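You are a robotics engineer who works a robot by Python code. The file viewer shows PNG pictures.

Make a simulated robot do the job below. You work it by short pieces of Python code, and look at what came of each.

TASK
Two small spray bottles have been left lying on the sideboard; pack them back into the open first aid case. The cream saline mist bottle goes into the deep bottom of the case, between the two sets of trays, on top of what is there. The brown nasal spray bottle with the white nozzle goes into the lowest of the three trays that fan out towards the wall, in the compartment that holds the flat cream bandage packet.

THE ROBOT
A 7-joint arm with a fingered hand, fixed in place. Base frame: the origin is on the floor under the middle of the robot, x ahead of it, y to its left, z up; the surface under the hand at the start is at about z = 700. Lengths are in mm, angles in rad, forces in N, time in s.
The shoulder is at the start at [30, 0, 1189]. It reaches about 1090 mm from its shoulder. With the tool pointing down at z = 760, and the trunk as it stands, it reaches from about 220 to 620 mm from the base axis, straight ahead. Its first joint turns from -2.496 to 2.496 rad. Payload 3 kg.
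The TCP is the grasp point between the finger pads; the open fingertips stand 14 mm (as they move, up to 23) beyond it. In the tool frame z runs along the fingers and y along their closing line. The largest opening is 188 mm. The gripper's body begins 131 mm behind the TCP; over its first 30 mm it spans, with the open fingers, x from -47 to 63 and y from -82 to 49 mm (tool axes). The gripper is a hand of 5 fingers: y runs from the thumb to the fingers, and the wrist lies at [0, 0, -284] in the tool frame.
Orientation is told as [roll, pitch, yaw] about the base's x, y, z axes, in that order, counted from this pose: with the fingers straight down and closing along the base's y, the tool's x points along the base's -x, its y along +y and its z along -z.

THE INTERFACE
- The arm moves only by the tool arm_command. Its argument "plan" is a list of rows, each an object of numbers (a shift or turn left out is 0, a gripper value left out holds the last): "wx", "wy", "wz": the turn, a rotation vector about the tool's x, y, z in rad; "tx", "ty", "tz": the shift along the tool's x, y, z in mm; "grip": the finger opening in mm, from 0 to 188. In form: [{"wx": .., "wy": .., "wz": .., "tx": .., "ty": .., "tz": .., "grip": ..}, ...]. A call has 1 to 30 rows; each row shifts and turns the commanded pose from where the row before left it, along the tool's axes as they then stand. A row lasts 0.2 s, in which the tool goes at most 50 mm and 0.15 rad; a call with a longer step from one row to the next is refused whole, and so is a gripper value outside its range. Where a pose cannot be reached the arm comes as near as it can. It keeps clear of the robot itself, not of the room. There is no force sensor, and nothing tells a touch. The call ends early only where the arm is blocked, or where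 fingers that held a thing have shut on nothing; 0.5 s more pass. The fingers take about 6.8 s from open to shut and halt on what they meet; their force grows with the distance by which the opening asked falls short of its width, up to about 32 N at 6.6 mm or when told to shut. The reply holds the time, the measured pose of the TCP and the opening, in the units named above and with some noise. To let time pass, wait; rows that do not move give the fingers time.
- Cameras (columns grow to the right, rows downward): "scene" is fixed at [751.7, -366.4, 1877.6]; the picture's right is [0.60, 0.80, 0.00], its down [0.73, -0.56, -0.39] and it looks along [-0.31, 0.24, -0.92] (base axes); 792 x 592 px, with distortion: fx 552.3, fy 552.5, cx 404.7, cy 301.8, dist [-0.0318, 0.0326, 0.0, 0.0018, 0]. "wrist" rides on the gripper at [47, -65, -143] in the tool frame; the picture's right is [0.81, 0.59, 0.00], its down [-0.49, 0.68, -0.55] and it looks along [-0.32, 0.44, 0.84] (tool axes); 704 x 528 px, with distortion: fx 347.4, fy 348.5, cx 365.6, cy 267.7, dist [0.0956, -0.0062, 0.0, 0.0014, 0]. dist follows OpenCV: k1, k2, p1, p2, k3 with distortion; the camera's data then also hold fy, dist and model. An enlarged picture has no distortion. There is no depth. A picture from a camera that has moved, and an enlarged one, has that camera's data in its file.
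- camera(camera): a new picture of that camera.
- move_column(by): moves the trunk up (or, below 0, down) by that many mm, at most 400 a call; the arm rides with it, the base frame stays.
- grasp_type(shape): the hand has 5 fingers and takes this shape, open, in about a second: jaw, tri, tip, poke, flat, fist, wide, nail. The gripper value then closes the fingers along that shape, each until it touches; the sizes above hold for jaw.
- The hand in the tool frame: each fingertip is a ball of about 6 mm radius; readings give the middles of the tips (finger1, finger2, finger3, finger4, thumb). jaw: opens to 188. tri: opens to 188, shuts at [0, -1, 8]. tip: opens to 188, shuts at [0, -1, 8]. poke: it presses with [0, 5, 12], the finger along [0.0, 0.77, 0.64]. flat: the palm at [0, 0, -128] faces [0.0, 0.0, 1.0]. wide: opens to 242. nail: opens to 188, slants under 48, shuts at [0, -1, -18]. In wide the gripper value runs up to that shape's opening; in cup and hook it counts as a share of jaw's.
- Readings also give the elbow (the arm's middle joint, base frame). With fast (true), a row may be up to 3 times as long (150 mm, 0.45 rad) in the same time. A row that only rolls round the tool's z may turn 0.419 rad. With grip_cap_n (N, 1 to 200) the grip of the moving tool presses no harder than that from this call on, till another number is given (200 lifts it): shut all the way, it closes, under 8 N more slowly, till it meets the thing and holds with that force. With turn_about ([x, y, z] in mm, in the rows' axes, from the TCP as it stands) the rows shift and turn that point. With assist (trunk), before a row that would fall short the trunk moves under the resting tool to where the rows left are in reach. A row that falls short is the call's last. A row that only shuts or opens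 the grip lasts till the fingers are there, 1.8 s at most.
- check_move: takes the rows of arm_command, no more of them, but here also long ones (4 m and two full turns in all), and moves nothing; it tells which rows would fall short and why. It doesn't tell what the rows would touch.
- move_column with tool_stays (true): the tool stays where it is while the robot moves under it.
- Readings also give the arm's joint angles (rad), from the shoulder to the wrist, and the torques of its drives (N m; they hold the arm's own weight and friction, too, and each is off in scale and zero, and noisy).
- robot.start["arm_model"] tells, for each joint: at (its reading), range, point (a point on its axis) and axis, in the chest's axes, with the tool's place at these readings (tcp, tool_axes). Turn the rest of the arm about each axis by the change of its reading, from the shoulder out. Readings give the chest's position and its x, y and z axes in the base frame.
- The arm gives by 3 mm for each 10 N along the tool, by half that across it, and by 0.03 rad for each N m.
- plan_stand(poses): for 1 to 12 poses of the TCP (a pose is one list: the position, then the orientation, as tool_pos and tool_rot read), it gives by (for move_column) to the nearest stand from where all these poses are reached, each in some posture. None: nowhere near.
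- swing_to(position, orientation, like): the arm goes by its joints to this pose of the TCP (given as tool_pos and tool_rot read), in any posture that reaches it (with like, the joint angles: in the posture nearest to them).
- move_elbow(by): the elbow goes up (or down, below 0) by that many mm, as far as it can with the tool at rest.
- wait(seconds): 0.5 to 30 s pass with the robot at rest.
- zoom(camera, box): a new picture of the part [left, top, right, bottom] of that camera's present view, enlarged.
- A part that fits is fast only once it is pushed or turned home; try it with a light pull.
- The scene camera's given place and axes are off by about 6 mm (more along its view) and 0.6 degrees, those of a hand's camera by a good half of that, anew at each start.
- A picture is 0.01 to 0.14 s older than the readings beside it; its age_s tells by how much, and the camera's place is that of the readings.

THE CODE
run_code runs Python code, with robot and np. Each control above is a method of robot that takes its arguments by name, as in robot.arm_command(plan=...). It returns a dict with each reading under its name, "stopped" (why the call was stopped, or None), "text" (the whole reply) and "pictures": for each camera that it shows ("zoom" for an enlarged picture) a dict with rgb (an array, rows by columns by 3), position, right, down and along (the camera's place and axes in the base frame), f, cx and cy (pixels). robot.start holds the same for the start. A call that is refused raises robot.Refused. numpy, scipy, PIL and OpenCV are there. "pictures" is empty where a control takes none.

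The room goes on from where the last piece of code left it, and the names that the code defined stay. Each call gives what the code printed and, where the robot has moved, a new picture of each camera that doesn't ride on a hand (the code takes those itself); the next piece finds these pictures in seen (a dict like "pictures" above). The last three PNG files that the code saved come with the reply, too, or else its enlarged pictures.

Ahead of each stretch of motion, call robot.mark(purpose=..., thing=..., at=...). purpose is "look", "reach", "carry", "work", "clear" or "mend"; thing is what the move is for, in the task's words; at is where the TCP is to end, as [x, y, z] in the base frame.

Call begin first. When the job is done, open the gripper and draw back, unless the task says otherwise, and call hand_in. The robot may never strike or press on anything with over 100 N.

Request:
begin()

```text
The code runs in /workdir/runs/start0.
clock: 0.0
tool_pos: [623.6, -155.7, 1136.4]
tool_rot: [0.001, 0.0, 0.0]
width: 187.9
shape: jaw
fingertips: [[95.5, -31.1, 8.0], [58.9, 81.5, 7.6], [-58.3, 81.1, 8.2], [-94.6, -31.4, 8.1], [-0.6, -100.5, 8.3]]
joint angles: [0.351, 0.393, -0.063, 0.073, 0.049, 0.557, -1.801]
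joint torques: [-0.74, -16.15, 1.7, -2.65, -0.14, -0.07, 0.0]
elbow: [427.9, -110.1, 1488.9]
trunk travel left (down, up): [-298.0, 192.0]
chest position: [-0.2, -0.0, 1273.9]
chest axes: [[1.0, 0.0002, 0.0], [-0.0002, 1.0, 0.0], [0.0, 0.0, 1.0]]
at 0 s; pictures: scene
```

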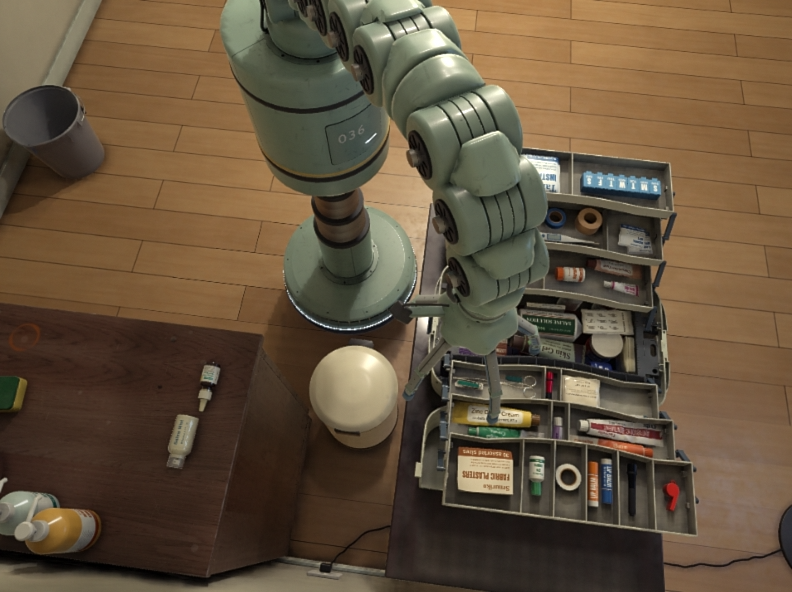

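```python
from PIL import Image
import json
s=robot.start
for k,v in s.items():
    if k!='pictures': print(k, v)
p=s['pictures']['scene']
print({k:v for k,v in p.items() if k!='rgb'})
def save(p,name):
    Image.fromarray(np.asarray(p['rgb']).astype(np.uint8)).save(name)
z1=robot.zoom(camera='scene',box=[140,350,272,482])['pictures']['zoom']; save(z1,'z1.png')
z2=robot.zoom(camera='scene',box=[410,270,710,545])['pictures']['zoom']; save(z2,'z2.png')
w0=robot.camera(camera='wrist')['pictures']['wrist']; save(w0,'w0.png')
for p in (z1,z2,w0): print({k:(v if k!='rgb' else v.shape) for k,v in p.items()})
```

```text
stopped None
text clock: 0.0
tool_pos: [623.6, -155.7, 1136.4]
tool_rot: [0.001, 0.0, 0.0]
width: 187.9
shape: jaw
fingertips: [[95.5, -31.1, 8.0], [58.9, 81.5, 7.6], [-58.3, 81.1, 8.2], [-94.6, -31.4, 8.1], [-0.6, -100.5, 8.3]]
joint angles: [0.351, 0.393, -0.063, 0.073, 0.049, 0.557, -1.801]
joint torques: [-0.74, -16.15, 1.7, -2.65, -0.14, -0.07, 0.0]
elbow: [427.9, -110.1, 1488.9]
trunk travel left (down, up): [-298.0, 192.0]
chest position: [-0.2, -0.0, 1273.9]
chest axes: [[1.0, 0.0002, 0.0], [-0.0002, 1.0, 0.0], [0.0, 0.0, 1.0]]
clock 0.0
tool_pos [623.6, -155.7, 1136.4]
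tool_rot [0.001, 0.0, 0.0]
width 187.9
shape jaw
fingertips [[95.5, -31.1, 8.0], [58.9, 81.5, 7.6], [-58.3, 81.1, 8.2], [-94.6, -31.4, 8.1], [-0.6, -100.5, 8.3]]
joint angles [0.351, 0.393, -0.063, 0.073, 0.049, 0.557, -1.801]
joint torques [-0.74, -16.15, 1.7, -2.65, -0.14, -0.07, 0.0]
elbow [427.9, -110.1, 1488.9]
trunk travel left (down, up) [-298.0, 192.0]
chest position [-0.2, -0.0, 1273.9]
chest axes [[1.0, 0.0002, 0.0], [-0.0002, 1.0, 0.0], [0.0, 0.0, 1.0]]
arm_model {'at': [0.35064, 0.3927, -0.06283, 0.07313, 0.04835, 0.55589, -1.80083], 'range': [[-2.46091, 2.46091], [-0.41888, 0.64577], [-0.62832, 0.62832], [-0.29671, 0.64577], [-2.86234, 2.86234], [-0.68068, 0.68068], [-3.00197, 3.00197]], 'point': [[30.0, 0.0, -85.0], [92.0, -22.7, 98.8], [198.4, -57.5, 145.2], [425.0, -108.4, 211.9], [483.8, -122.1, 217.8], [622.5, -154.5, 144.9], [622.5, -154.5, 84.9]], 'axis': [[0.0, 0.0, -1.0], [1.0303, 2.8175, 0.0], [0.7186, -0.2628, -1.8479], [0.9278, 3.8862, -0.1918], [0.9691, -0.2266, 0.097], [0.683, 2.9212, 0.0002], [0.0001, 0.0, -1.0]], 'slides': [False, False, False, False, False, False, False], 'tcp': [622.5, -154.5, -138.9], 'tool_axes': [[-1.0, -0.0003, -0.0001], [-0.0003, 1.0, 0.0], [0.0001, 0.0, -1.0]]}
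{'position': array([ 751.7, -366.4, 1877.6]), 'right': array([0.6041, 0.7969, 0.    ]), 'down': array([ 0.733 , -0.5556, -0.3923]), 'along': array([-0.3127,  0.237 , -0.9198]), 'f': 552.3, 'cx': 404.7, 'cy': 301.8, 'fy': 552.5, 'dist': array([-0.0318,  0.0326,  0.    ,  0.0018,  0.    ]), 'model': 'radial', 'age_s': 0.04}
{'position': array([ 751.7, -366.4, 1877.6]), 'right': array([0.6041, 0.7969, 0.    ]), 'down': array([ 0.733 , -0.5556, -0.3923]), 'along': array([-0.3127,  0.237 , -0.9198]), 'f': 2432.8, 'cx': 1278.0, 'cy': -213.1, 'age_s': 0.04, 'rgb': (588, 792, 3)}
{'position': array([ 751.7, -366.4, 1877.6]), 'right': array([0.6041, 0.7969, 0.    ]), 'down': array([ 0.733 , -0.5556, -0.3923]), 'along': array([-0.3127,  0.237 , -0.9198]), 'f': 1173.9, 'cx': 64.6, 'cy': 67.8, 'age_s': 0.04, 'rgb': (588, 792, 3)}
{'position': array([ 575. , -221. , 1278.9]), 'right': array([-0.8101,  0.5863,  0.    ]), 'down': array([0.4913, 0.6789, 0.5457]), 'along': array([ 0.3198,  0.442 , -0.838 ]), 'f': 347.4, 'cx': 365.6, 'cy': 267.7, 'fy': 348.5, 'dist': array([ 0.0956, -0.0062,  0.    ,  0.0014,  0.    ]), 'model': 'radial', 'age_s': 0.051, 'rgb': (528, 704, 3)}
at 0 s; pictures: z1.png, z2.png, w0.png
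```

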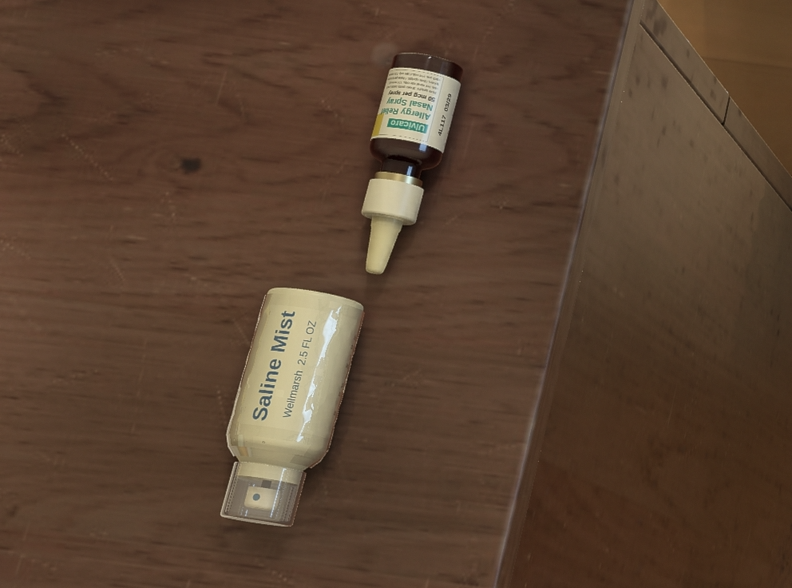

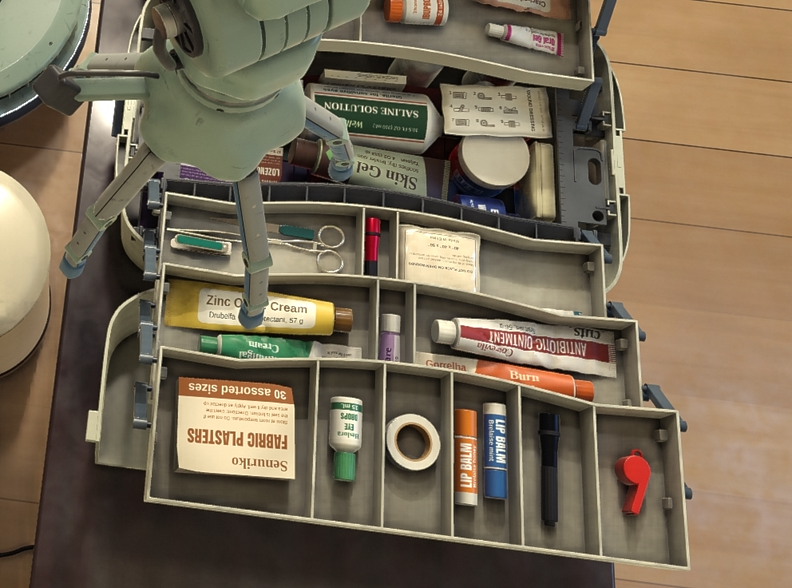

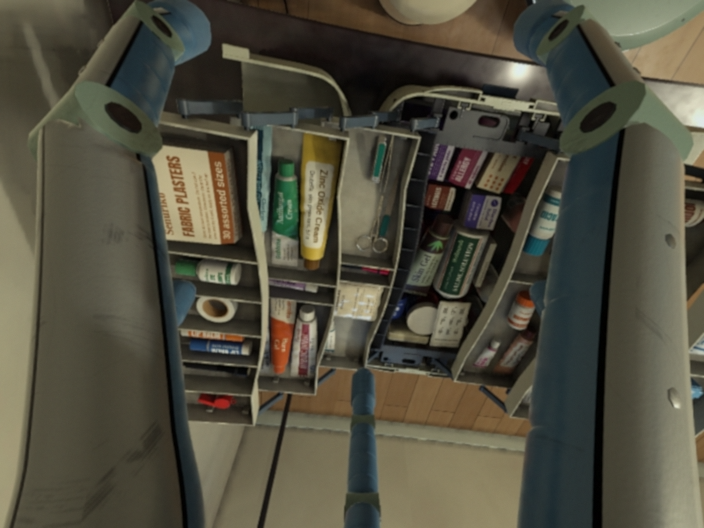

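```python
import cv2
from scipy.spatial.transform import Rotation as Rot
def ray(p,u,v):
    fx=p['f']; fy=p.get('fy',fx)
    if 'dist' in p:
        K=np.array([[fx,0,p['cx']],[0,fy,p['cy']],[0,0,1.]])
        x,y=cv2.undistortPoints(np.array([[[u,v]]],float),K,np.array(p['dist'],float))[0,0]
    else:
        x=(u-p['cx'])/fx; y=(v-p['cy'])/fy
    d=np.array(p['right'])*x+np.array(p['down'])*y+np.array(p['along'])
    return np.array(p['position'],float), d/np.linalg.norm(d)
def atz(p,u,v,z):
    o,d=ray(p,u,v); return o+d*(z-o[2])/d[2]
def proj(p,X):
    X=np.atleast_2d(np.array(X,float))-np.array(p['position'])
    c=np.stack([X@np.array(p['right']),X@np.array(p['down']),X@np.array(p['along'])],1)
    fx=p['f']; fy=p.get('fy',fx)
    K=np.array([[fx,0,p['cx']],[0,fy,p['cy']],[0,0,1.]])
    return cv2.projectPoints(c,np.zeros(3),np.zeros(3),K,np.array(p.get('dist',np.zeros(5)),float))[0][:,0]
def tri(*obs):
    A=np.zeros((3,3)); b=np.zeros(3); rs=[ray(*o) for o in obs]
    for o,d in rs:
        M=np.eye(3)-np.outer(d,d); A+=M; b+=M@o
    X=np.linalg.solve(A,b)
    return X.round(1), [round(float(np.linalg.norm(np.cross(X-o,d))),1) for o,d in rs]
np.set_printoptions(suppress=True,precision=3,linewidth=150)
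def zoom(cam,box,name):
    p=robot.zoom(camera=cam,box=box)['pictures']['zoom']; save(p,name); return p
z3=zoom('scene',[545,350,685,454],'z3.png')
z4=zoom('scene',[500,275,680,409],'z4.png')
wz1=zoom('wrist',[290,240,490,390],'wz1.png')
```

```text
at 0 s; pictures: z3.png, z4.png, wz1.png
```

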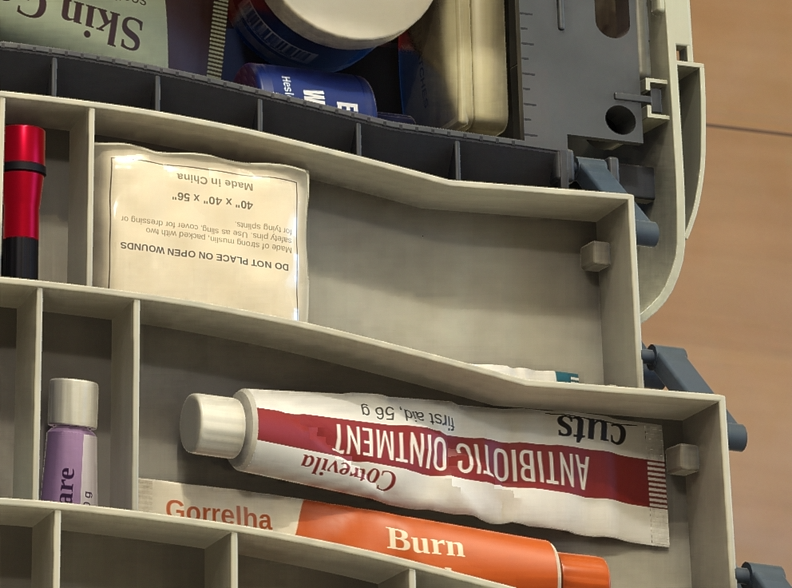

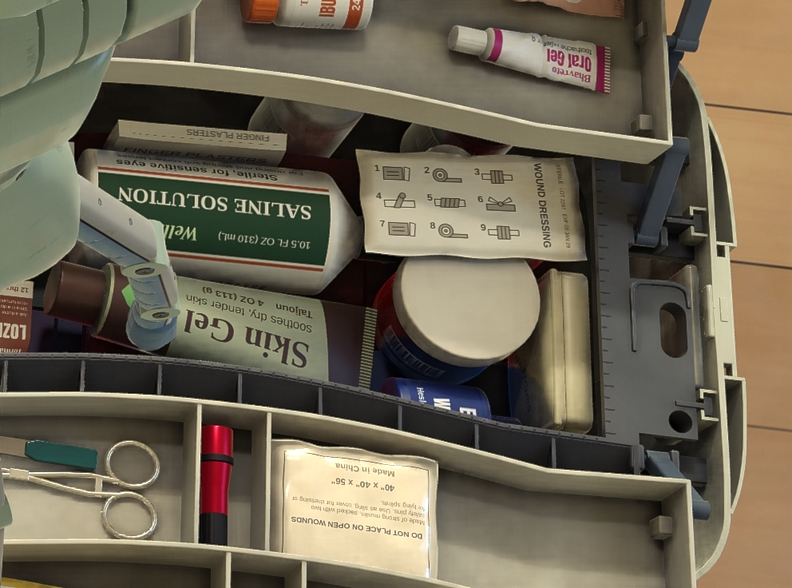

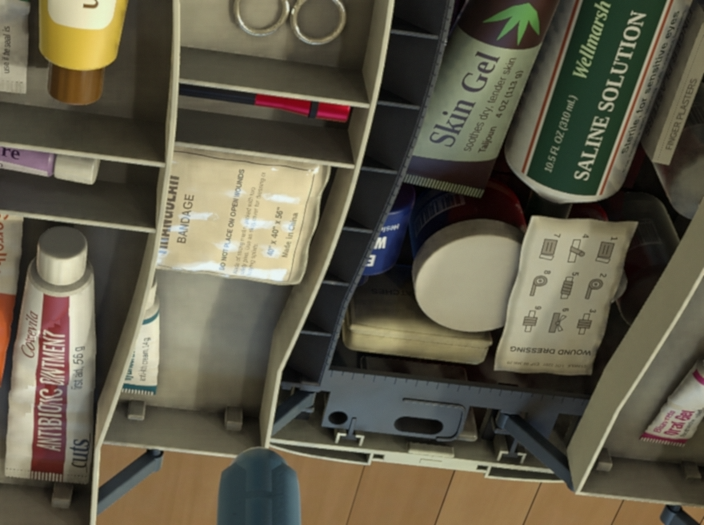

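```python
pairs={
'traycorner':((z3,634,196),(wz1,264,447)),
'jar':((z4,467,310),(wz1,470,276)),
'wd1':((z4,357,150),(wz1,638,222)),
'wd2':((z4,578,158),(wz1,591,375)),
'wd3':((z4,587,260),(wz1,495,369)),
'wd4':((z4,365,254),(wz1,532,216)),
'pk1':((z3,308,170),(wz1,301,284)),
'div':((z3,91,108),(wz1,354,166)),
'ring1':((z4,132,464),(wz1,318,17)),
'ring2':((z4,129,515),(wz1,262,8)),
'div_mid':((z3,137,299),(wz1,155,229)),
'farcorner':((z4,671,144),(wz1,578,492)),
'skingel_end':((z4,376,309),(wz1,483,196)),
'S of saline':((z4,308,212),(wz1,588,174)),
'N of solution':((z4,126,195),(wz1,636,20)),
'oint_end':((z3,668,547),(wz1,5,477)),
'peg':((z3,595,252),(wz1,233,414)),
}
for k,v in pairs.items(): print(k,tri(*v))
wz2=zoom('wrist',[390,110,590,260],'wz2.png')
z5=zoom('scene',[420,270,580,389],'z5.png')
z6=zoom('scene',[0,290,400,590],'z6.png')
```

```text
traycorner (array([831.4, 144.6, 895.8]), [9.6, 9.6])
jar (array([720.4, 155. , 840. ]), [7.7, 7.7])
wd1 (array([637.7, 165. , 848.9]), [9.7, 9.7])
wd2 (array([701.8, 246.5, 842.2]), [10.4, 10.4])
wd3 (array([738.1, 210.8, 846.2]), [9.6, 9.6])
wd4 (array([675.1, 130.3, 853.1]), [8.4, 8.4])
pk1 (array([760.1,  68. , 899.2]), [6.8, 6.8])
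div (array([703.4,  20. , 915.7]), [6.5, 6.5])
ring1 (array([683.4, -34. , 902.5]), [5.2, 5.2])
ring2 (array([698. , -48.5, 901.4]), [4.6, 4.6])
div_mid (array([755.6, -27.9, 962. ]), [5.4, 5.4])
farcorner (array([724.8, 248.7, 901.3]), [9.9, 9.9])
skingel_end (array([694.7, 128.3, 826.5]), [8.4, 8.4])
S of saline (array([644.6, 126.4, 849.5]), [8.1, 8.1])
N of solution (array([591.5,  58.7, 865.6]), [8.6, 8.6])
oint_end (array([904.9,  55.3, 935.6]), [5.9, 5.9])
peg (array([836.6, 126.2, 886.6]), [8.9, 8.9])
at 0 s; pictures: wz2.png, z5.png, z6.png
```

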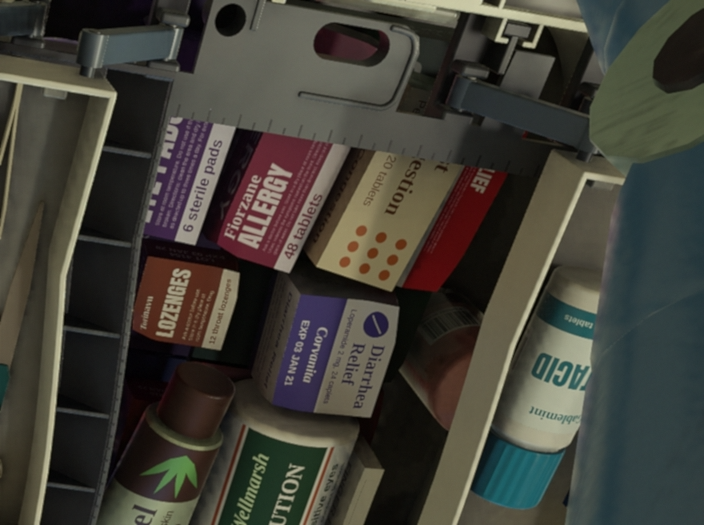

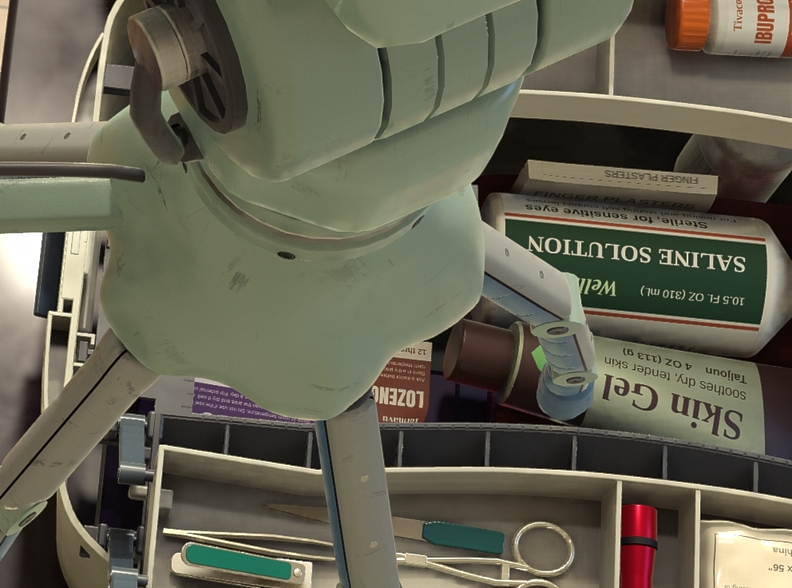

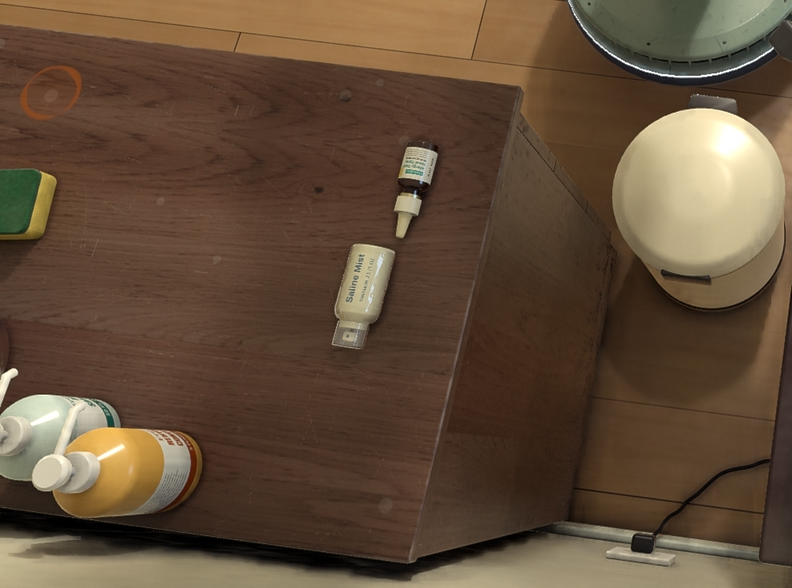

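```python
for top,bot in (((520,88),(614,245)),((411,561),(569,520))):
    B=atz(z6,*bot,0); o,d=ray(z6,*top)
    t=np.dot(B[:2]-o[:2],d[:2])/np.dot(d[:2],d[:2]); print(B,o+t*d)
for z in (800,850,900):
    print(z,[atz(z1,*q,z) for q in ((318,297),(257,522),(428,58),(374,272))])
z7=zoom('scene',[385,330,545,449],'z7.png')
wz3=zoom('wrist',[100,0,260,120],'wz3.png')
wz4=zoom('wrist',[480,0,640,120],'wz4.png')
R0=np.diag([-1.,1,-1])
def Rof(rpy): return Rot.from_euler('xyz',rpy).as_matrix()@R0
def rpyof(R): return Rot.from_matrix(R@R0.T).as_euler('xyz')
tips=np.array(s['tool_pos'])+np.array(s['fingertips'])@Rof(s['tool_rot']).T
print(tips); print(proj(z7,tips)); print(proj(w0,tips)); print(proj(wz3,tips),proj(wz4,tips),proj(wz1,tips))
```

```text
[ 255.345 -393.972    0.   ] [ 255.165 -370.155  774.825]
[ 577.789 -691.239    0.   ] [ 588.288 -696.437  758.211]
800 [array([ 324.352, -574.981,  800.   ]), array([ 393.92 , -641.758,  800.   ]), array([ 257.27, -481.98,  800.  ]), array([ 329.507, -549.852,  800.   ])]
850 [array([ 344.18 , -565.303,  850.   ]), array([ 410.521, -628.981,  850.   ]), array([ 280.211, -476.617,  850.   ]), array([ 349.096, -541.34 ,  850.   ])]
900 [array([ 364.009, -555.625,  900.   ]), array([ 427.122, -616.205,  900.   ]), array([ 303.153, -471.254,  900.   ]), array([ 368.686, -532.828,  900.   ])]
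[[ 528.1   -186.792 1128.369]
 [ 564.7    -74.192 1128.882]
 [ 681.9    -74.592 1128.281]
 [ 718.2   -187.092 1128.269]
 [ 624.2   -256.192 1128.   ]]
[[ 125.919  -36.431]
 [ 497.976 -157.985]
 [ 762.175  142.169]
 [ 548.011  483.1  ]
 [ 137.485  362.728]]
[[535.092  28.066]
 [545.345 292.017]
 [364.462 376.621]
 [182.928 289.018]
 [190.343  28.748]]
[[1896.324  125.701]
 [1967.261 1273.364]
 [1155.193 1660.147]
 [ 338.03  1260.125]
 [ 396.179  127.415]] [[  247.607   122.644]
 [  318.397  1267.939]
 [ -491.996  1653.925]
 [-1307.474  1254.728]
 [-1249.445   124.353]] [[ 833.879 -701.571]
 [ 888.459  181.462]
 [ 263.64   479.06 ]
 [-365.101  171.276]
 [-320.36  -700.252]]
at 0 s; pictures: z7.png, wz3.png, wz4.png
```

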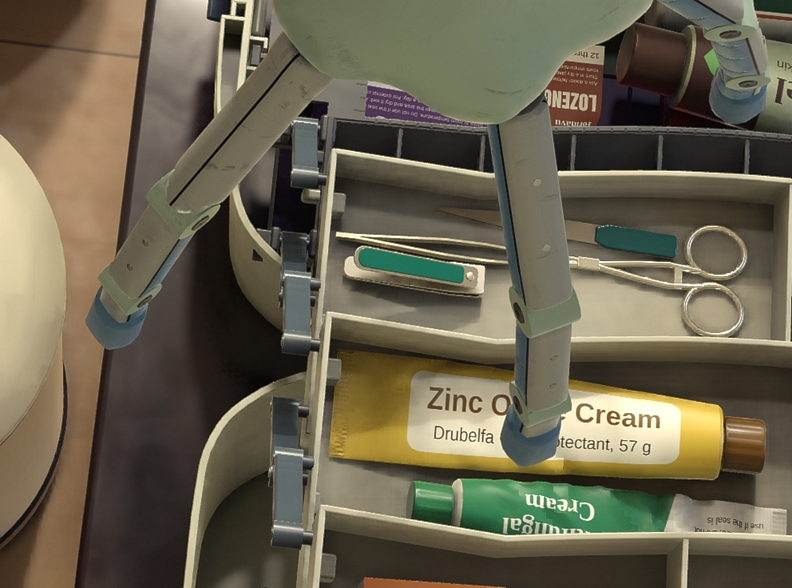

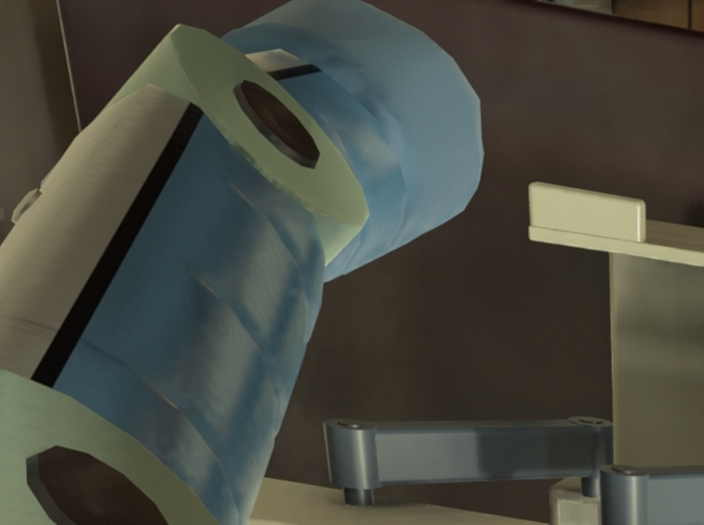

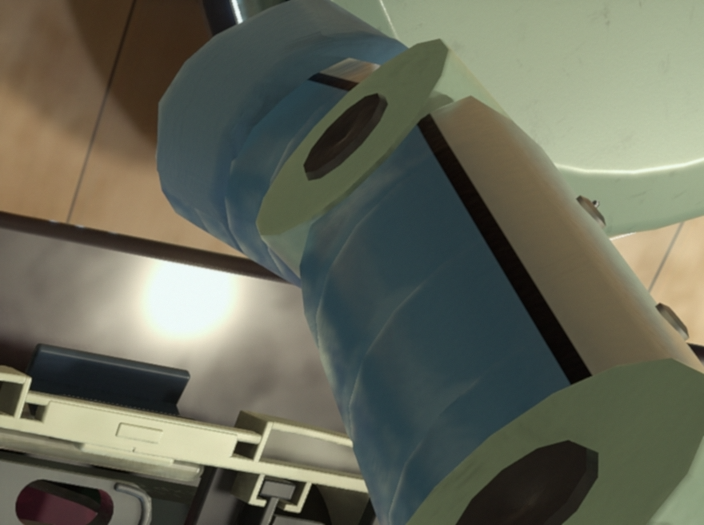

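```python
from scipy.optimize import least_squares
CAL={'scene':np.zeros(6),'wrist':np.zeros(6)}
def kind(p): return 'scene' if abs(p['position'][2]-1877.6)<1 else 'wrist'
def axes(p):
    A=np.stack([p['right'],p['down'],p['along']],1); U,_,Vt=np.linalg.svd(A); return U@Vt
def cor(p,cal=None):
    c=(cal or CAL)[kind(p)]; A=axes(p); q=dict(p)
    q['position']=np.array(p['position'])+A@c[:3]; B=A@Rot.from_rotvec(c[3:]).as_matrix()
    q['right'],q['down'],q['along']=B.T; q['_k']=kind(p); return q
def ctri(*obs): return tri(*[(cor(p),u,v) for p,u,v in obs])
def catz(p,u,v,z): return atz(cor(p),u,v,z)
def cproj(p,X): return proj(cor(p),X)
known=[(z7,115,327,tips[4],1.5),(z7,530,445,tips[3],1.5),(z7,739,103,tips[2],1.5),(wz1,258,482,tips[2],1.0),(wz3,385,118,tips[4],1.5),(wz4,250,125,tips[0],1.5)]
def fit(pairs,known,extra=None):
    def res(x):
        cal={'scene':x[:6],'wrist':x[6:12]}; r=[]
        r+=list(x[:3]/[4,4,7])+list(x[3:6]/0.008)+list(x[6:9]/[2.2,2.2,4])+list(x[9:12]/0.0045)
        for k,obs in pairs.items():
            rs=[ray(cor(p,cal),u,v) for p,u,v in obs]
            A=np.zeros((3,3)); b=np.zeros(3)
            for o,d in rs:
                M=np.eye(3)-np.outer(d,d); A+=M; b+=M@o
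            X=np.linalg.solve(A,b)
            for o,d in rs: r+=list(np.cross(X-o,d)/0.8)
        for p,u,v,X,sg in known:
            o,d=ray(cor(p,cal),u,v); r+=list(np.cross(X-o,d)/sg)
        if extra: r+=list(extra(cal))
        return np.array(r)
    sol=least_squares(res,np.r_[CAL['scene'],CAL['wrist']],x_scale=np.r_[[1]*3,[.002]*3,[1]*3,[.002]*3],loss='soft_l1',f_scale=2)
    CAL['scene']=sol.x[:6]; CAL['wrist']=sol.x[6:]; print(CAL['scene']*[1,1,1,1e3,1e3,1e3],CAL['wrist']*[1,1,1,1e3,1e3,1e3],sol.cost)
fit(pairs,known)
for k,v in pairs.items(): print(k,ctri(*v))
for top,bot in (((520,88),(614,245)),((411,561),(569,520))):
    B=catz(z6,*bot,0); o,d=ray(cor(z6),*top)
    t=np.dot(B[:2]-o[:2],d[:2])/np.dot(d[:2],d[:2]); print(B,o+t*d)
for z in (780,800,820):
    print(z,[catz(z1,*q,z) for q in ((316,297),(257,522),(428,58),(374,272),(247,365),(349,385))])
print(robot.plan_stand(poses=[[355,-600,790,0,0,-0.77],[355,-600,950,0,0,-0.77],[280,-500,790,0,0,-0.77],[620,60,870,0,0,-2.3],[620,60,1050,0,0,-2.3],[815,80,875,0,0,-2.3],[815,80,1050,0,0,-2.3]])['text'])
for P in ([355,-600,790,0,0,-0.77],[355,-600,950,0,0,-0.77],[280,-500,790,0,0,-0.77],[620,60,870,0,0,-2.3],[620,60,1050,0,0,-2.3],[815,80,875,0,0,-2.3],[815,80,1050,0,0,-2.3]):
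    print(P,robot.plan_stand(poses=[P])['text'])
```

```text
[ 2.472  2.205  1.975 -9.64   6.248 11.057] [ 0.268 -0.445  0.612 -1.247  2.719 -2.78 ] 12.265574337347832
traycorner (array([846.5, 157.2, 874. ]), [1.5, 1.5])
jar (array([732.5, 170.7, 812.2]), [1.1, 1.1])
wd1 (array([646.4, 180.7, 822.4]), [0.3, 0.3])
wd2 (array([712.8, 261.6, 819.4]), [0.2, 0.2])
wd3 (array([750.5, 226.1, 821.8]), [0.1, 0.1])
wd4 (array([685.4, 146.4, 824.1]), [0.2, 0.2])
pk1 (array([773.5,  80.7, 873.4]), [0.4, 0.4])
div (array([714.9,  33.4, 886. ]), [0.1, 0.1])
ring1 (array([694.7, -20. , 864.3]), [0.1, 0.1])
ring2 (array([710.1, -35.8, 863.8]), [0.1, 0.1])
div_mid (array([768.8, -18.5, 938.2]), [0.1, 0.1])
farcorner (array([735.8, 261.3, 883.5]), [0.1, 0.1])
skingel_end (array([706.2, 145.5, 794. ]), [0.1, 0.1])
S of saline (array([653.6, 142.6, 819.9]), [0.7, 0.7])
N of solution (array([597.4,  76.9, 828.1]), [0.5, 0.5])
oint_end (array([921.3,  63.8, 917.1]), [0.9, 0.9])
peg (array([852.1, 138.7, 863.6]), [1.0, 1.0])
[ 275.304 -395.34     0.   ] [ 275.149 -367.889  786.271]
[ 592.458 -696.306    0.   ] [ 596.349 -698.151  756.804]
780 [array([ 327.204, -577.037,  780.   ]), array([ 397.105, -645.133,  780.   ]), array([ 261.418, -481.106,  780.   ]), array([ 333.328, -550.915,  780.   ]), array([ 334.929, -616.014,  780.   ]), array([ 370.329, -584.684,  780.   ])]
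800 [array([ 335.004, -573.167,  800.   ]), array([ 403.628, -640.02 ,  800.   ]), array([ 270.419, -478.988,  800.   ]), array([ 341.016, -547.523,  800.   ]), array([ 342.587, -611.432,  800.   ]), array([ 377.34 , -580.675,  800.   ])]
820 [array([ 342.803, -569.297,  820.   ]), array([ 410.15 , -634.906,  820.   ]), array([ 279.42 , -476.871,  820.   ]), array([ 348.703, -544.13 ,  820.   ]), array([ 350.245, -606.851,  820.   ]), array([ 384.352, -576.665,  820.   ])]
by: None
[355, -600, 790, 0, 0, -0.77] by: None
[355, -600, 950, 0, 0, -0.77] by: None
[280, -500, 790, 0, 0, -0.77] by: 0.0
[620, 60, 870, 0, 0, -2.3] by: 0.0
[620, 60, 1050, 0, 0, -2.3] by: 0.0
[815, 80, 875, 0, 0, -2.3] by: None
[815, 80, 1050, 0, 0, -2.3] by: None
at 0 s; pictures: scene
```

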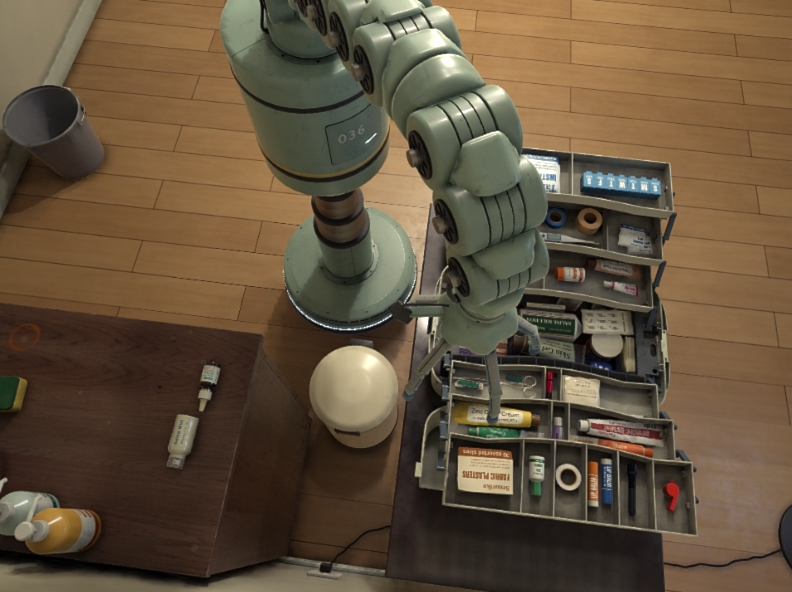

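```python
am=s['arm_model']; q0=np.array(am['at']); RNG=np.array(am['range'])
def rx(a): return Rot.from_rotvec([a,0,0]).as_matrix()
def ry(a): c,s_=np.cos(a),np.sin(a); return np.array([[c,0,s_],[0,1,0],[-s_,0,c]])
def rz(a): c,s_=np.cos(a),np.sin(a); return np.array([[c,-s_,0],[s_,c,0],[0,0,1]])
def rx(a): c,s_=np.cos(a),np.sin(a); return np.array([[1,0,0],[0,c,-s_],[0,s_,c]])
PAR=np.array([60.6,60,60,223.8,0.0])
def fk(q,h=1273.9,par=None,full=False):
    L,a,b,c,off=PAR if par is None else par
    p=np.array([30,0,h]); R=rz(-q[0]); pts=[p]
    for i in range(3): R=R@ry(q[1]); p=p+R[:,2]*L; pts.append(p)
    for i in range(2): R=R@rx(q[2]); p=p+R[:,2]*L; pts.append(p)
    for i in range(4): R=R@ry(q[3]); p=p+R[:,2]*L; pts.append(p)
    R=R@rz(q[4]); p=p+R[:,2]*a; pts.append(p)
    for i in range(3): R=R@ry(q[5]); p=p+R[:,2]*b; pts.append(p)
    R=R@rz(q[6]+np.pi/2+off); p=p+R[:,2]*c; pts.append(p)
    return (p,R,np.array(pts)) if full else (p,R)
def r_(par):
    p,R,pts=fk(q0,0,par,True)
    return np.r_[(pts[[2,4,8,9,12,13]]-np.array(am['point'][1:])).ravel(),p-am['tcp'],100*(R-np.array(am['tool_axes']).T).ravel()]
sol=least_squares(r_,PAR); PAR=sol.x; print(PAR,np.abs(sol.fun).max())
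def ik(P,R,h,qs):
    def r(q):
        p,Rq=fk(q,h); return np.r_[p-P,300*Rot.from_matrix(Rq@R.T).as_rotvec(),0.3*(q-qs)*[1,3,2,4,1,3,.3]]
    so=least_squares(r,np.clip(qs,RNG[:,0]+1e-3,RNG[:,1]-1e-3),bounds=(RNG[:,0],RNG[:,1]))
    return so.x, np.linalg.norm(so.fun[:6])
def topmap(p,z,c,ang,size,name,sc=4):
    # map with u axis at angle ang through c
    W,H=int(size[0]*sc),int(size[1]*sc)
    e1=np.array([np.cos(ang),np.sin(ang),0]); e2=np.array([np.sin(ang),-np.cos(ang),0])
    uu,vv=np.meshgrid((np.arange(W)-W/2)/sc,(np.arange(H)-H/2)/sc)
    X=np.array([c[0],c[1],z])+uu.reshape(-1,1)*e1+vv.reshape(-1,1)*e2
    q=cor(p); Y=X-q['position']; x=(Y@q['right'])/(Y@q['along']); y=(Y@q['down'])/(Y@q['along'])
    if 'dist' in q:
        k1,k2,p1,p2,k3=q['dist']; r2=x*x+y*y; f=1+k1*r2+k2*r2*r2
        x,y=x*f+2*p1*x*y+p2*(r2+2*x*x), y*f+p1*(r2+2*y*y)+2*p2*x*y
    im=cv2.remap(np.asarray(p['rgb']).astype(np.uint8),(x*q['f']+q['cx']).reshape(H,W).astype(np.float32),(y*q.get('fy',q['f'])+q['cy']).reshape(H,W).astype(np.float32),cv2.INTER_CUBIC)
    ov=im.copy()
    for t in range(-400,401,20):
        cv2.line(ov,(int(W/2+t*sc),0),(int(W/2+t*sc),H),(0,255,255),1); cv2.line(ov,(0,int(H/2+t*sc)),(W,int(H/2+t*sc)),(0,255,255),1)
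    im=cv2.addWeighted(im,.75,ov,.25,0)
    for t in range(-400,401,20):
        cv2.putText(im,str(t),(int(W/2+t*sc)+2,12),0,.4,(255,255,0),1); cv2.putText(im,str(t),(2,int(H/2+t*sc)-2),0,.4,(255,255,0),1)
    Image.fromarray(im).save(name); return im
topmap(z2,886,(800,85),np.radians(48),(240,160),'m1.png')
topmap(z2,938,(800,85),np.radians(48),(240,160),'m2.png')
topmap(wz1,860,(800,85),np.radians(48),(240,160),'m3.png')
```

```text
[ 60.606  56.576  60.467 223.627  -0.   ] 0.2939539562142386
at 0 s; pictures: m1.png, m2.png, m3.png
```

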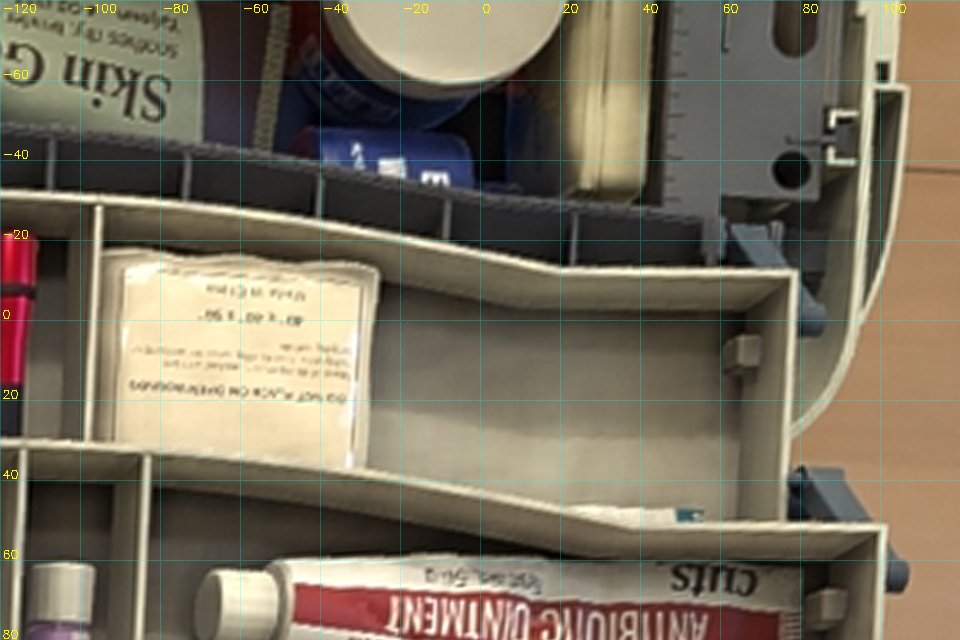

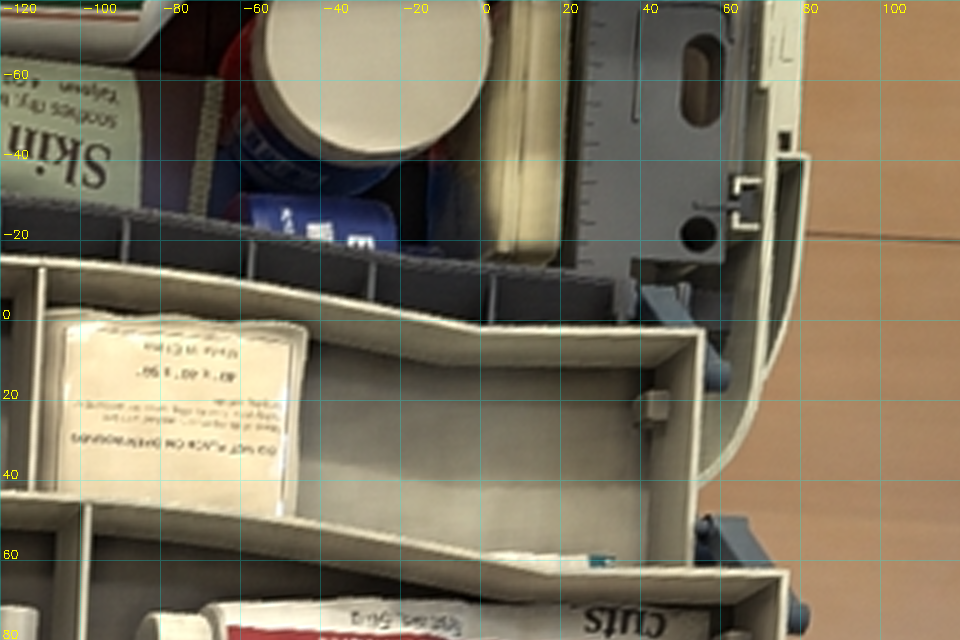

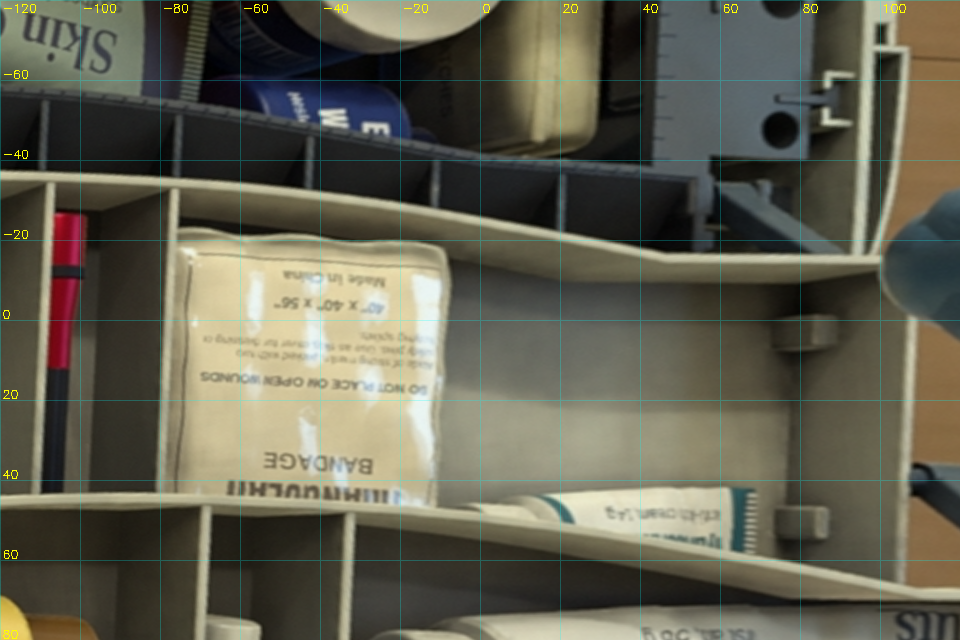

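```python
wz5=zoom('wrist',[370,190,570,340],'wz5.png')
wz6=zoom('wrist',[240,110,440,260],'wz6.png')
wz7=zoom('wrist',[290,280,417,375],'wz7.png')
def Rlean(yaw,az,th):
    # hand with yaw, fingers leaning by th toward azimuth az (degrees)
    a=np.radians(az); return Rot.from_rotvec(np.radians(th)*np.array([np.sin(a),-np.cos(a),0])).as_matrix()@Rof([0,0,np.radians(yaw)])
print(Rlean(0,0,20)[:,2])
for h in (1274,1200,1150,1100,1050,1000):
    out=[]
    for P,yaw,az in (((355,-600,800),-44,-55),((345,-585,950),-44,-55),((620,60,860),48,5),((620,60,1030),48,5),((814,79,878),48,6)):
        for th in range(0,50,2):
            qs=np.array([-np.arctan2(P[1],P[0]),.55,0,.05,0,.45,-2])
            q,e=ik(np.array(P,float),Rlean(yaw,az,th),h,qs)
            if e<.3: break
        out.append(th)
    print(h,out)
```

```text
[ 0.342  0.    -0.94 ]
1274 [14, 4, 0, 0, 30]
1200 [8, 2, 0, 0, 26]
1150 [6, 4, 0, 0, 26]
1100 [6, 6, 0, 0, 26]
1050 [6, 8, 0, 2, 26]
1000 [6, 10, 0, 6, 28]
at 0 s; pictures: wz5.png, wz6.png, wz7.png
```

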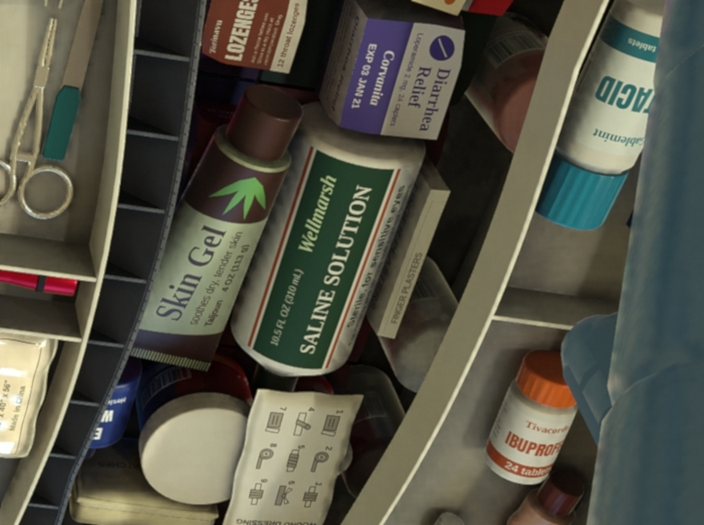

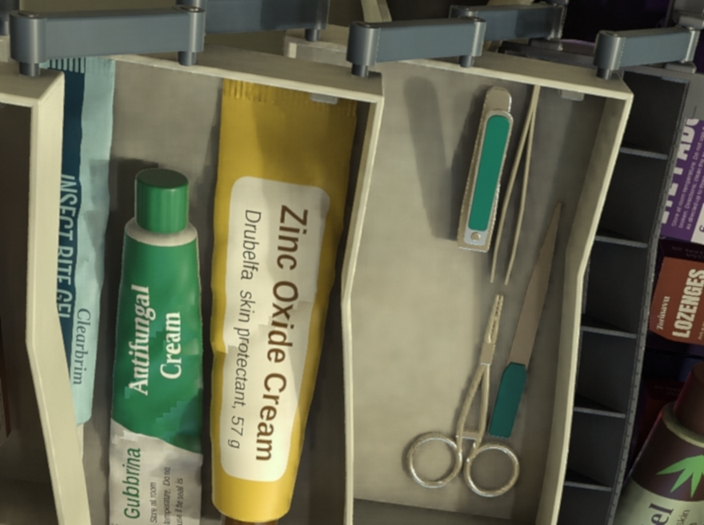

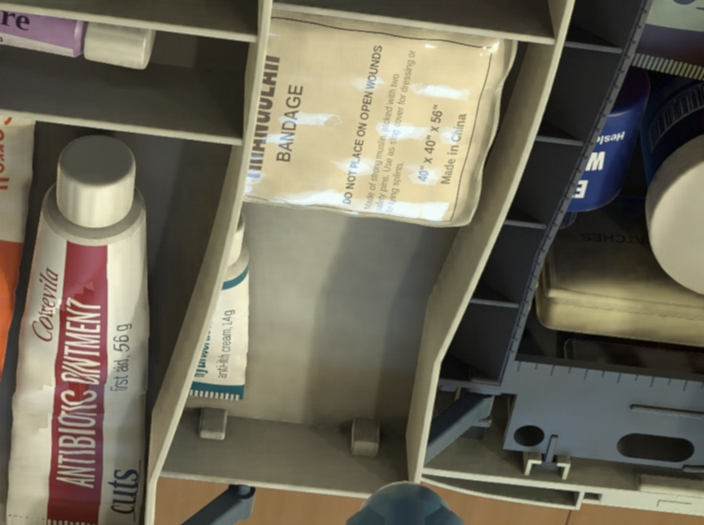

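```python
ST={'P':np.array([623.0,-155.1,1135.7]),'R':Rof([0,0,0]),'g':188.,'h':1273.9,'q':q0.copy()}
def rows_from(poses,P=None,R=None):
    P=ST['P'] if P is None else P; R=ST['R'] if R is None else R; rows=[]
    for Pn,Rn,g in poses:
        t=R.T@(Pn-P); w=Rot.from_matrix(R.T@Rn).as_rotvec()
        r=dict(zip(('tx','ty','tz','wx','wy','wz'),[float(x) for x in np.r_[t,w]]))
        if g is not None: r['grip']=float(g)
        rows.append(r); P,R=Pn,Rn
    return rows
from math import comb
def bez(ctrl,n=400):
    c=np.array(ctrl,float); t=np.linspace(0,1,n)[:,None]; k=len(c)-1
    return sum(comb(k,i)*t**i*(1-t)**(k-i)*c[i] for i in range(k+1))
def prof(n,ramp=2.5):
    i=np.arange(n)+.5; v=np.minimum(1,np.minimum(i+.3,n-i+.1)/ramp); return np.cumsum(v)/v.sum()
def path(ctrl,Rn,n,g=None,rot=(0,1),gr=(0,1),rv=None):
    B=bez([ST['P']]+list(ctrl)); L=np.r_[0,np.cumsum(np.linalg.norm(np.diff(B,axis=0),axis=1))]; L/=max(L[-1],1e-9)
    w=Rot.from_matrix(Rn@ST['R'].T).as_rotvec() if rv is None else rv; out=[]
    for f in prof(n):
        P=np.array([np.interp(f,L,B[:,k]) for k in range(3)])
        a=np.clip((f-rot[0])/(rot[1]-rot[0]),0,1); b=np.clip((f-gr[0])/(gr[1]-gr[0]),0,1)
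        out.append((P,Rot.from_rotvec(w*a).as_matrix()@ST['R'],None if g is None else ST['g']+(g-ST['g'])*b))
    return out
def report(r):
    ST['q']=np.array(r['joint angles']); ST['h']=r['chest position'][2]
    print(r['text']); print('stopped',r['stopped'],'| meas-cmd',np.array(r['tool_pos'])-ST['P'],Rot.from_matrix(Rof(r['tool_rot'])@ST['R'].T).as_rotvec())
def run(poses,**kw):
    r=robot.arm_command(plan=rows_from(poses),**kw)
    ST['P'],ST['R']=poses[-1][0],poses[-1][1]
    for p in poses:
        if p[2] is not None: ST['g']=p[2]
    report(r); return r
def chk(poses):
    rows=rows_from(poses)
    print('rows',len(rows),'max step',max(np.linalg.norm([r['tx'],r['ty'],r['tz']]) for r in rows),max(np.linalg.norm([r['wx'],r['wy'],r['wz']]) for r in rows))
    print(robot.check_move(plan=rows)['text'])
Ra=Rlean(-44,-52,8)
Pa=np.array([355,-600,800])-Ra[:,2]*130+[0,0,140]
pl=path([(560,-420,1136),Pa],Ra,15,g=90)
chk(pl); print(Pa)
robot.mark(purpose='reach',thing='cream saline mist bottle',at=[355,-600,800])
r=robot.grasp_type(shape='tri'); report(r)
rt=r
zt=zoom('scene',[350,260,590,440],'zt.png')
wt=robot.camera(camera='wrist')['pictures']['wrist']; save(wt,'wt.png')
```

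```text
rows 15 max step 40.976169480698765 0.06036491191041097
every row is in reach
fingertips at the last pose, as now bent (base frame): [[255.0, -543.0, 1048.0], [358.0, -488.0, 1051.0], [442.0, -569.0, 1067.0], [390.0, -674.0, 1074.0], [274.0, -658.0, 1062.0]]
[ 343.861 -585.743 1068.735]
clock: 0.9
tool_pos: [623.7, -155.8, 1136.4]
tool_rot: [0.001, 0.0, 0.0]
width: 187.9
shape: tri
fingertips: [[137.0, -44.2, -18.1], [58.9, 81.5, 7.6], [-58.3, 81.1, 8.2], [-137.2, -43.8, -18.5], [-0.6, -100.5, 8.3]]
joint angles: [0.351, 0.393, -0.063, 0.073, 0.049, 0.555, -1.801]
joint torques: [-0.93, -16.46, 1.37, -2.7, -0.13, -0.14, -0.01]
elbow: [427.9, -110.1, 1488.9]
trunk travel left (down, up): [-298.0, 192.0]
chest position: [-0.2, -0.0, 1273.9]
chest axes: [[1.0, 0.0, 0.0], [0.0, 1.0, 0.0], [0.0, 0.0, 1.0]]
stopped None | meas-cmd [ 0.7 -0.7  0.7] [0.001 0.    0.   ]
at 1 s; pictures: scene, zt.png, wt.png
```

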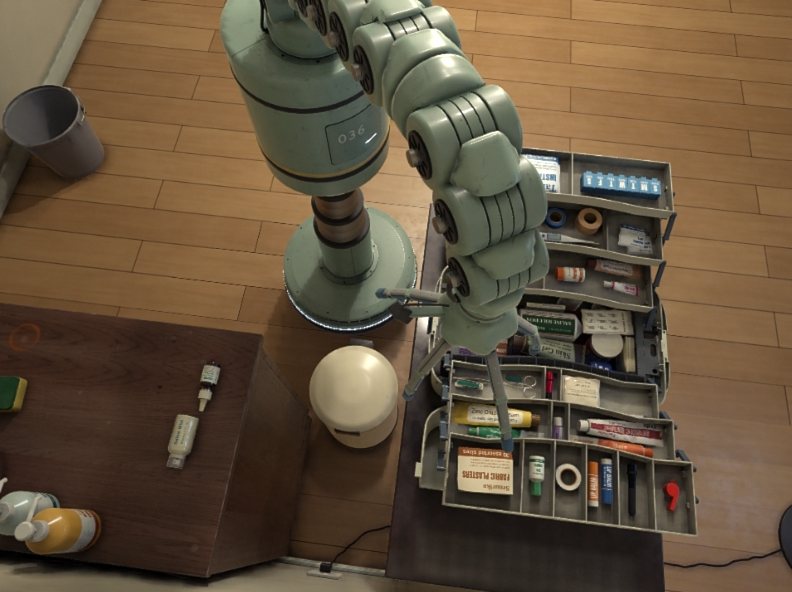

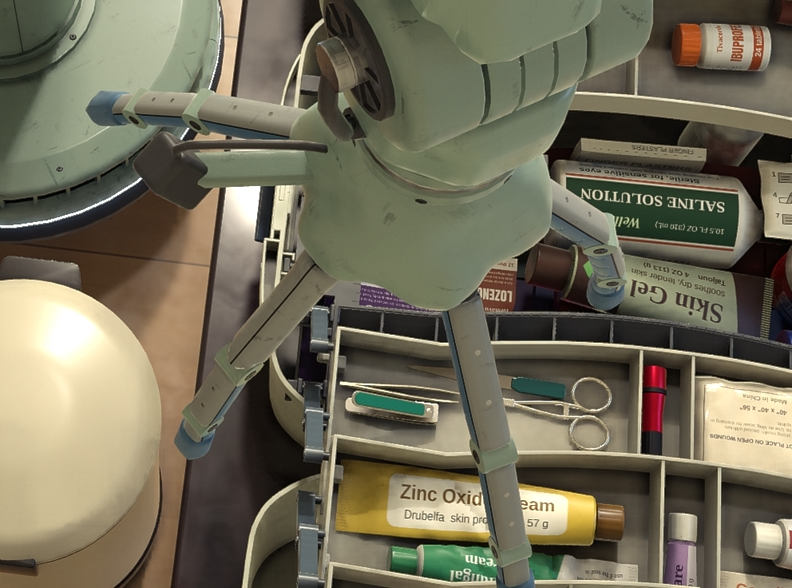

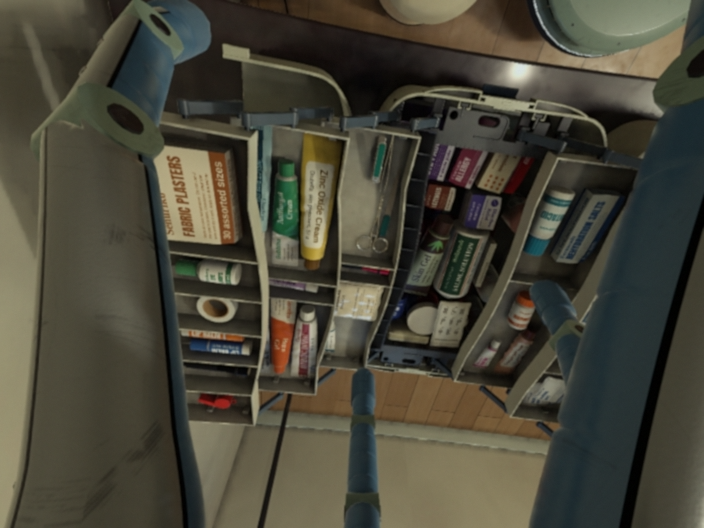

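```python
ST['P']=np.array(r['tool_pos'])
pl=path([(560,-420,1136),Pa],Ra,15,g=100)
r=run(pl); r1=r
wa=robot.camera(camera='wrist')['pictures']['wrist']
c=cproj(wa,[320,-560,790])[0]; print(c)
wa1=zoom('wrist',[int(c[0]-110),int(c[1]-82),int(c[0]+110),int(c[1]+83)],'wa1.png')
sa=robot.camera(camera='scene')['pictures']['scene']
sa1=robot.zoom(camera='scene',box=[0,280,240,460])['pictures']['zoom']
r=robot.move_column(by=-140); ST['P']=ST['P']-[0,0,140]; report(r); r2=r
wb=robot.camera(camera='wrist')['pictures']['wrist']; save(wb,'wb.png')
sb1=zoom('scene',[30,290,300,491],'sb1.png')
```

```text
clock: 4.4
tool_pos: [341.8, -584.4, 1066.9]
tool_rot: [-0.02, -0.141, -0.76]
width: 97.1
shape: tri
fingertips: [[135.0, -44.3, -14.7], [31.9, 43.8, 7.8], [-31.5, 44.7, 7.4], [-134.6, -44.2, -15.2], [0.0, -55.7, 7.1]]
joint angles: [0.726, 0.442, 0.25, 0.058, -0.075, 0.473, -2.021]
joint torques: [-1.12, -15.56, -0.67, -3.24, -0.13, -0.21, 0.05]
elbow: [241.8, -359.8, 1426.6]
joints allow a turn about the tool's z of: [5.061, -1.047]
trunk travel left (down, up): [-298.0, 192.0]
chest position: [-0.3, -0.0, 1273.9]
chest axes: [[1.0, 0.0, 0.0001], [0.0, 1.0, 0.0], [-0.0001, 0.0, 1.0]]
stopped None | meas-cmd [-2.061  1.343 -1.835] [-0.002 -0.002  0.007]
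[425.767  87.863]
clock: 6.7
tool_pos: [343.0, -584.6, 928.5]
tool_rot: [-0.021, -0.139, -0.772]
width: 99.5
shape: tri
fingertips: [[136.9, -45.2, -16.5], [33.2, 45.1, 8.9], [-33.2, 45.2, 8.5], [-139.2, -45.3, -18.6], [-0.5, -55.6, 8.0]]
joint angles: [0.719, 0.442, 0.251, 0.054, -0.077, 0.478, -2.012]
joint torques: [-0.31, -15.61, -0.37, -3.2, -0.02, -0.29, -0.06]
elbow: [242.7, -362.4, 1286.9]
trunk travel left (down, up): [-158.0, 332.0]
chest position: [0.1, -0.8, 1132.4]
chest axes: [[1.0, 0.0, 0.0], [0.0, 1.0, 0.0001], [0.0, -0.0001, 1.0]]
stopped None | meas-cmd [-0.861  1.143 -0.235] [-0.002  0.    -0.006]
at 7 s; pictures: scene, wa1.png, wb.png, sb1.png
```

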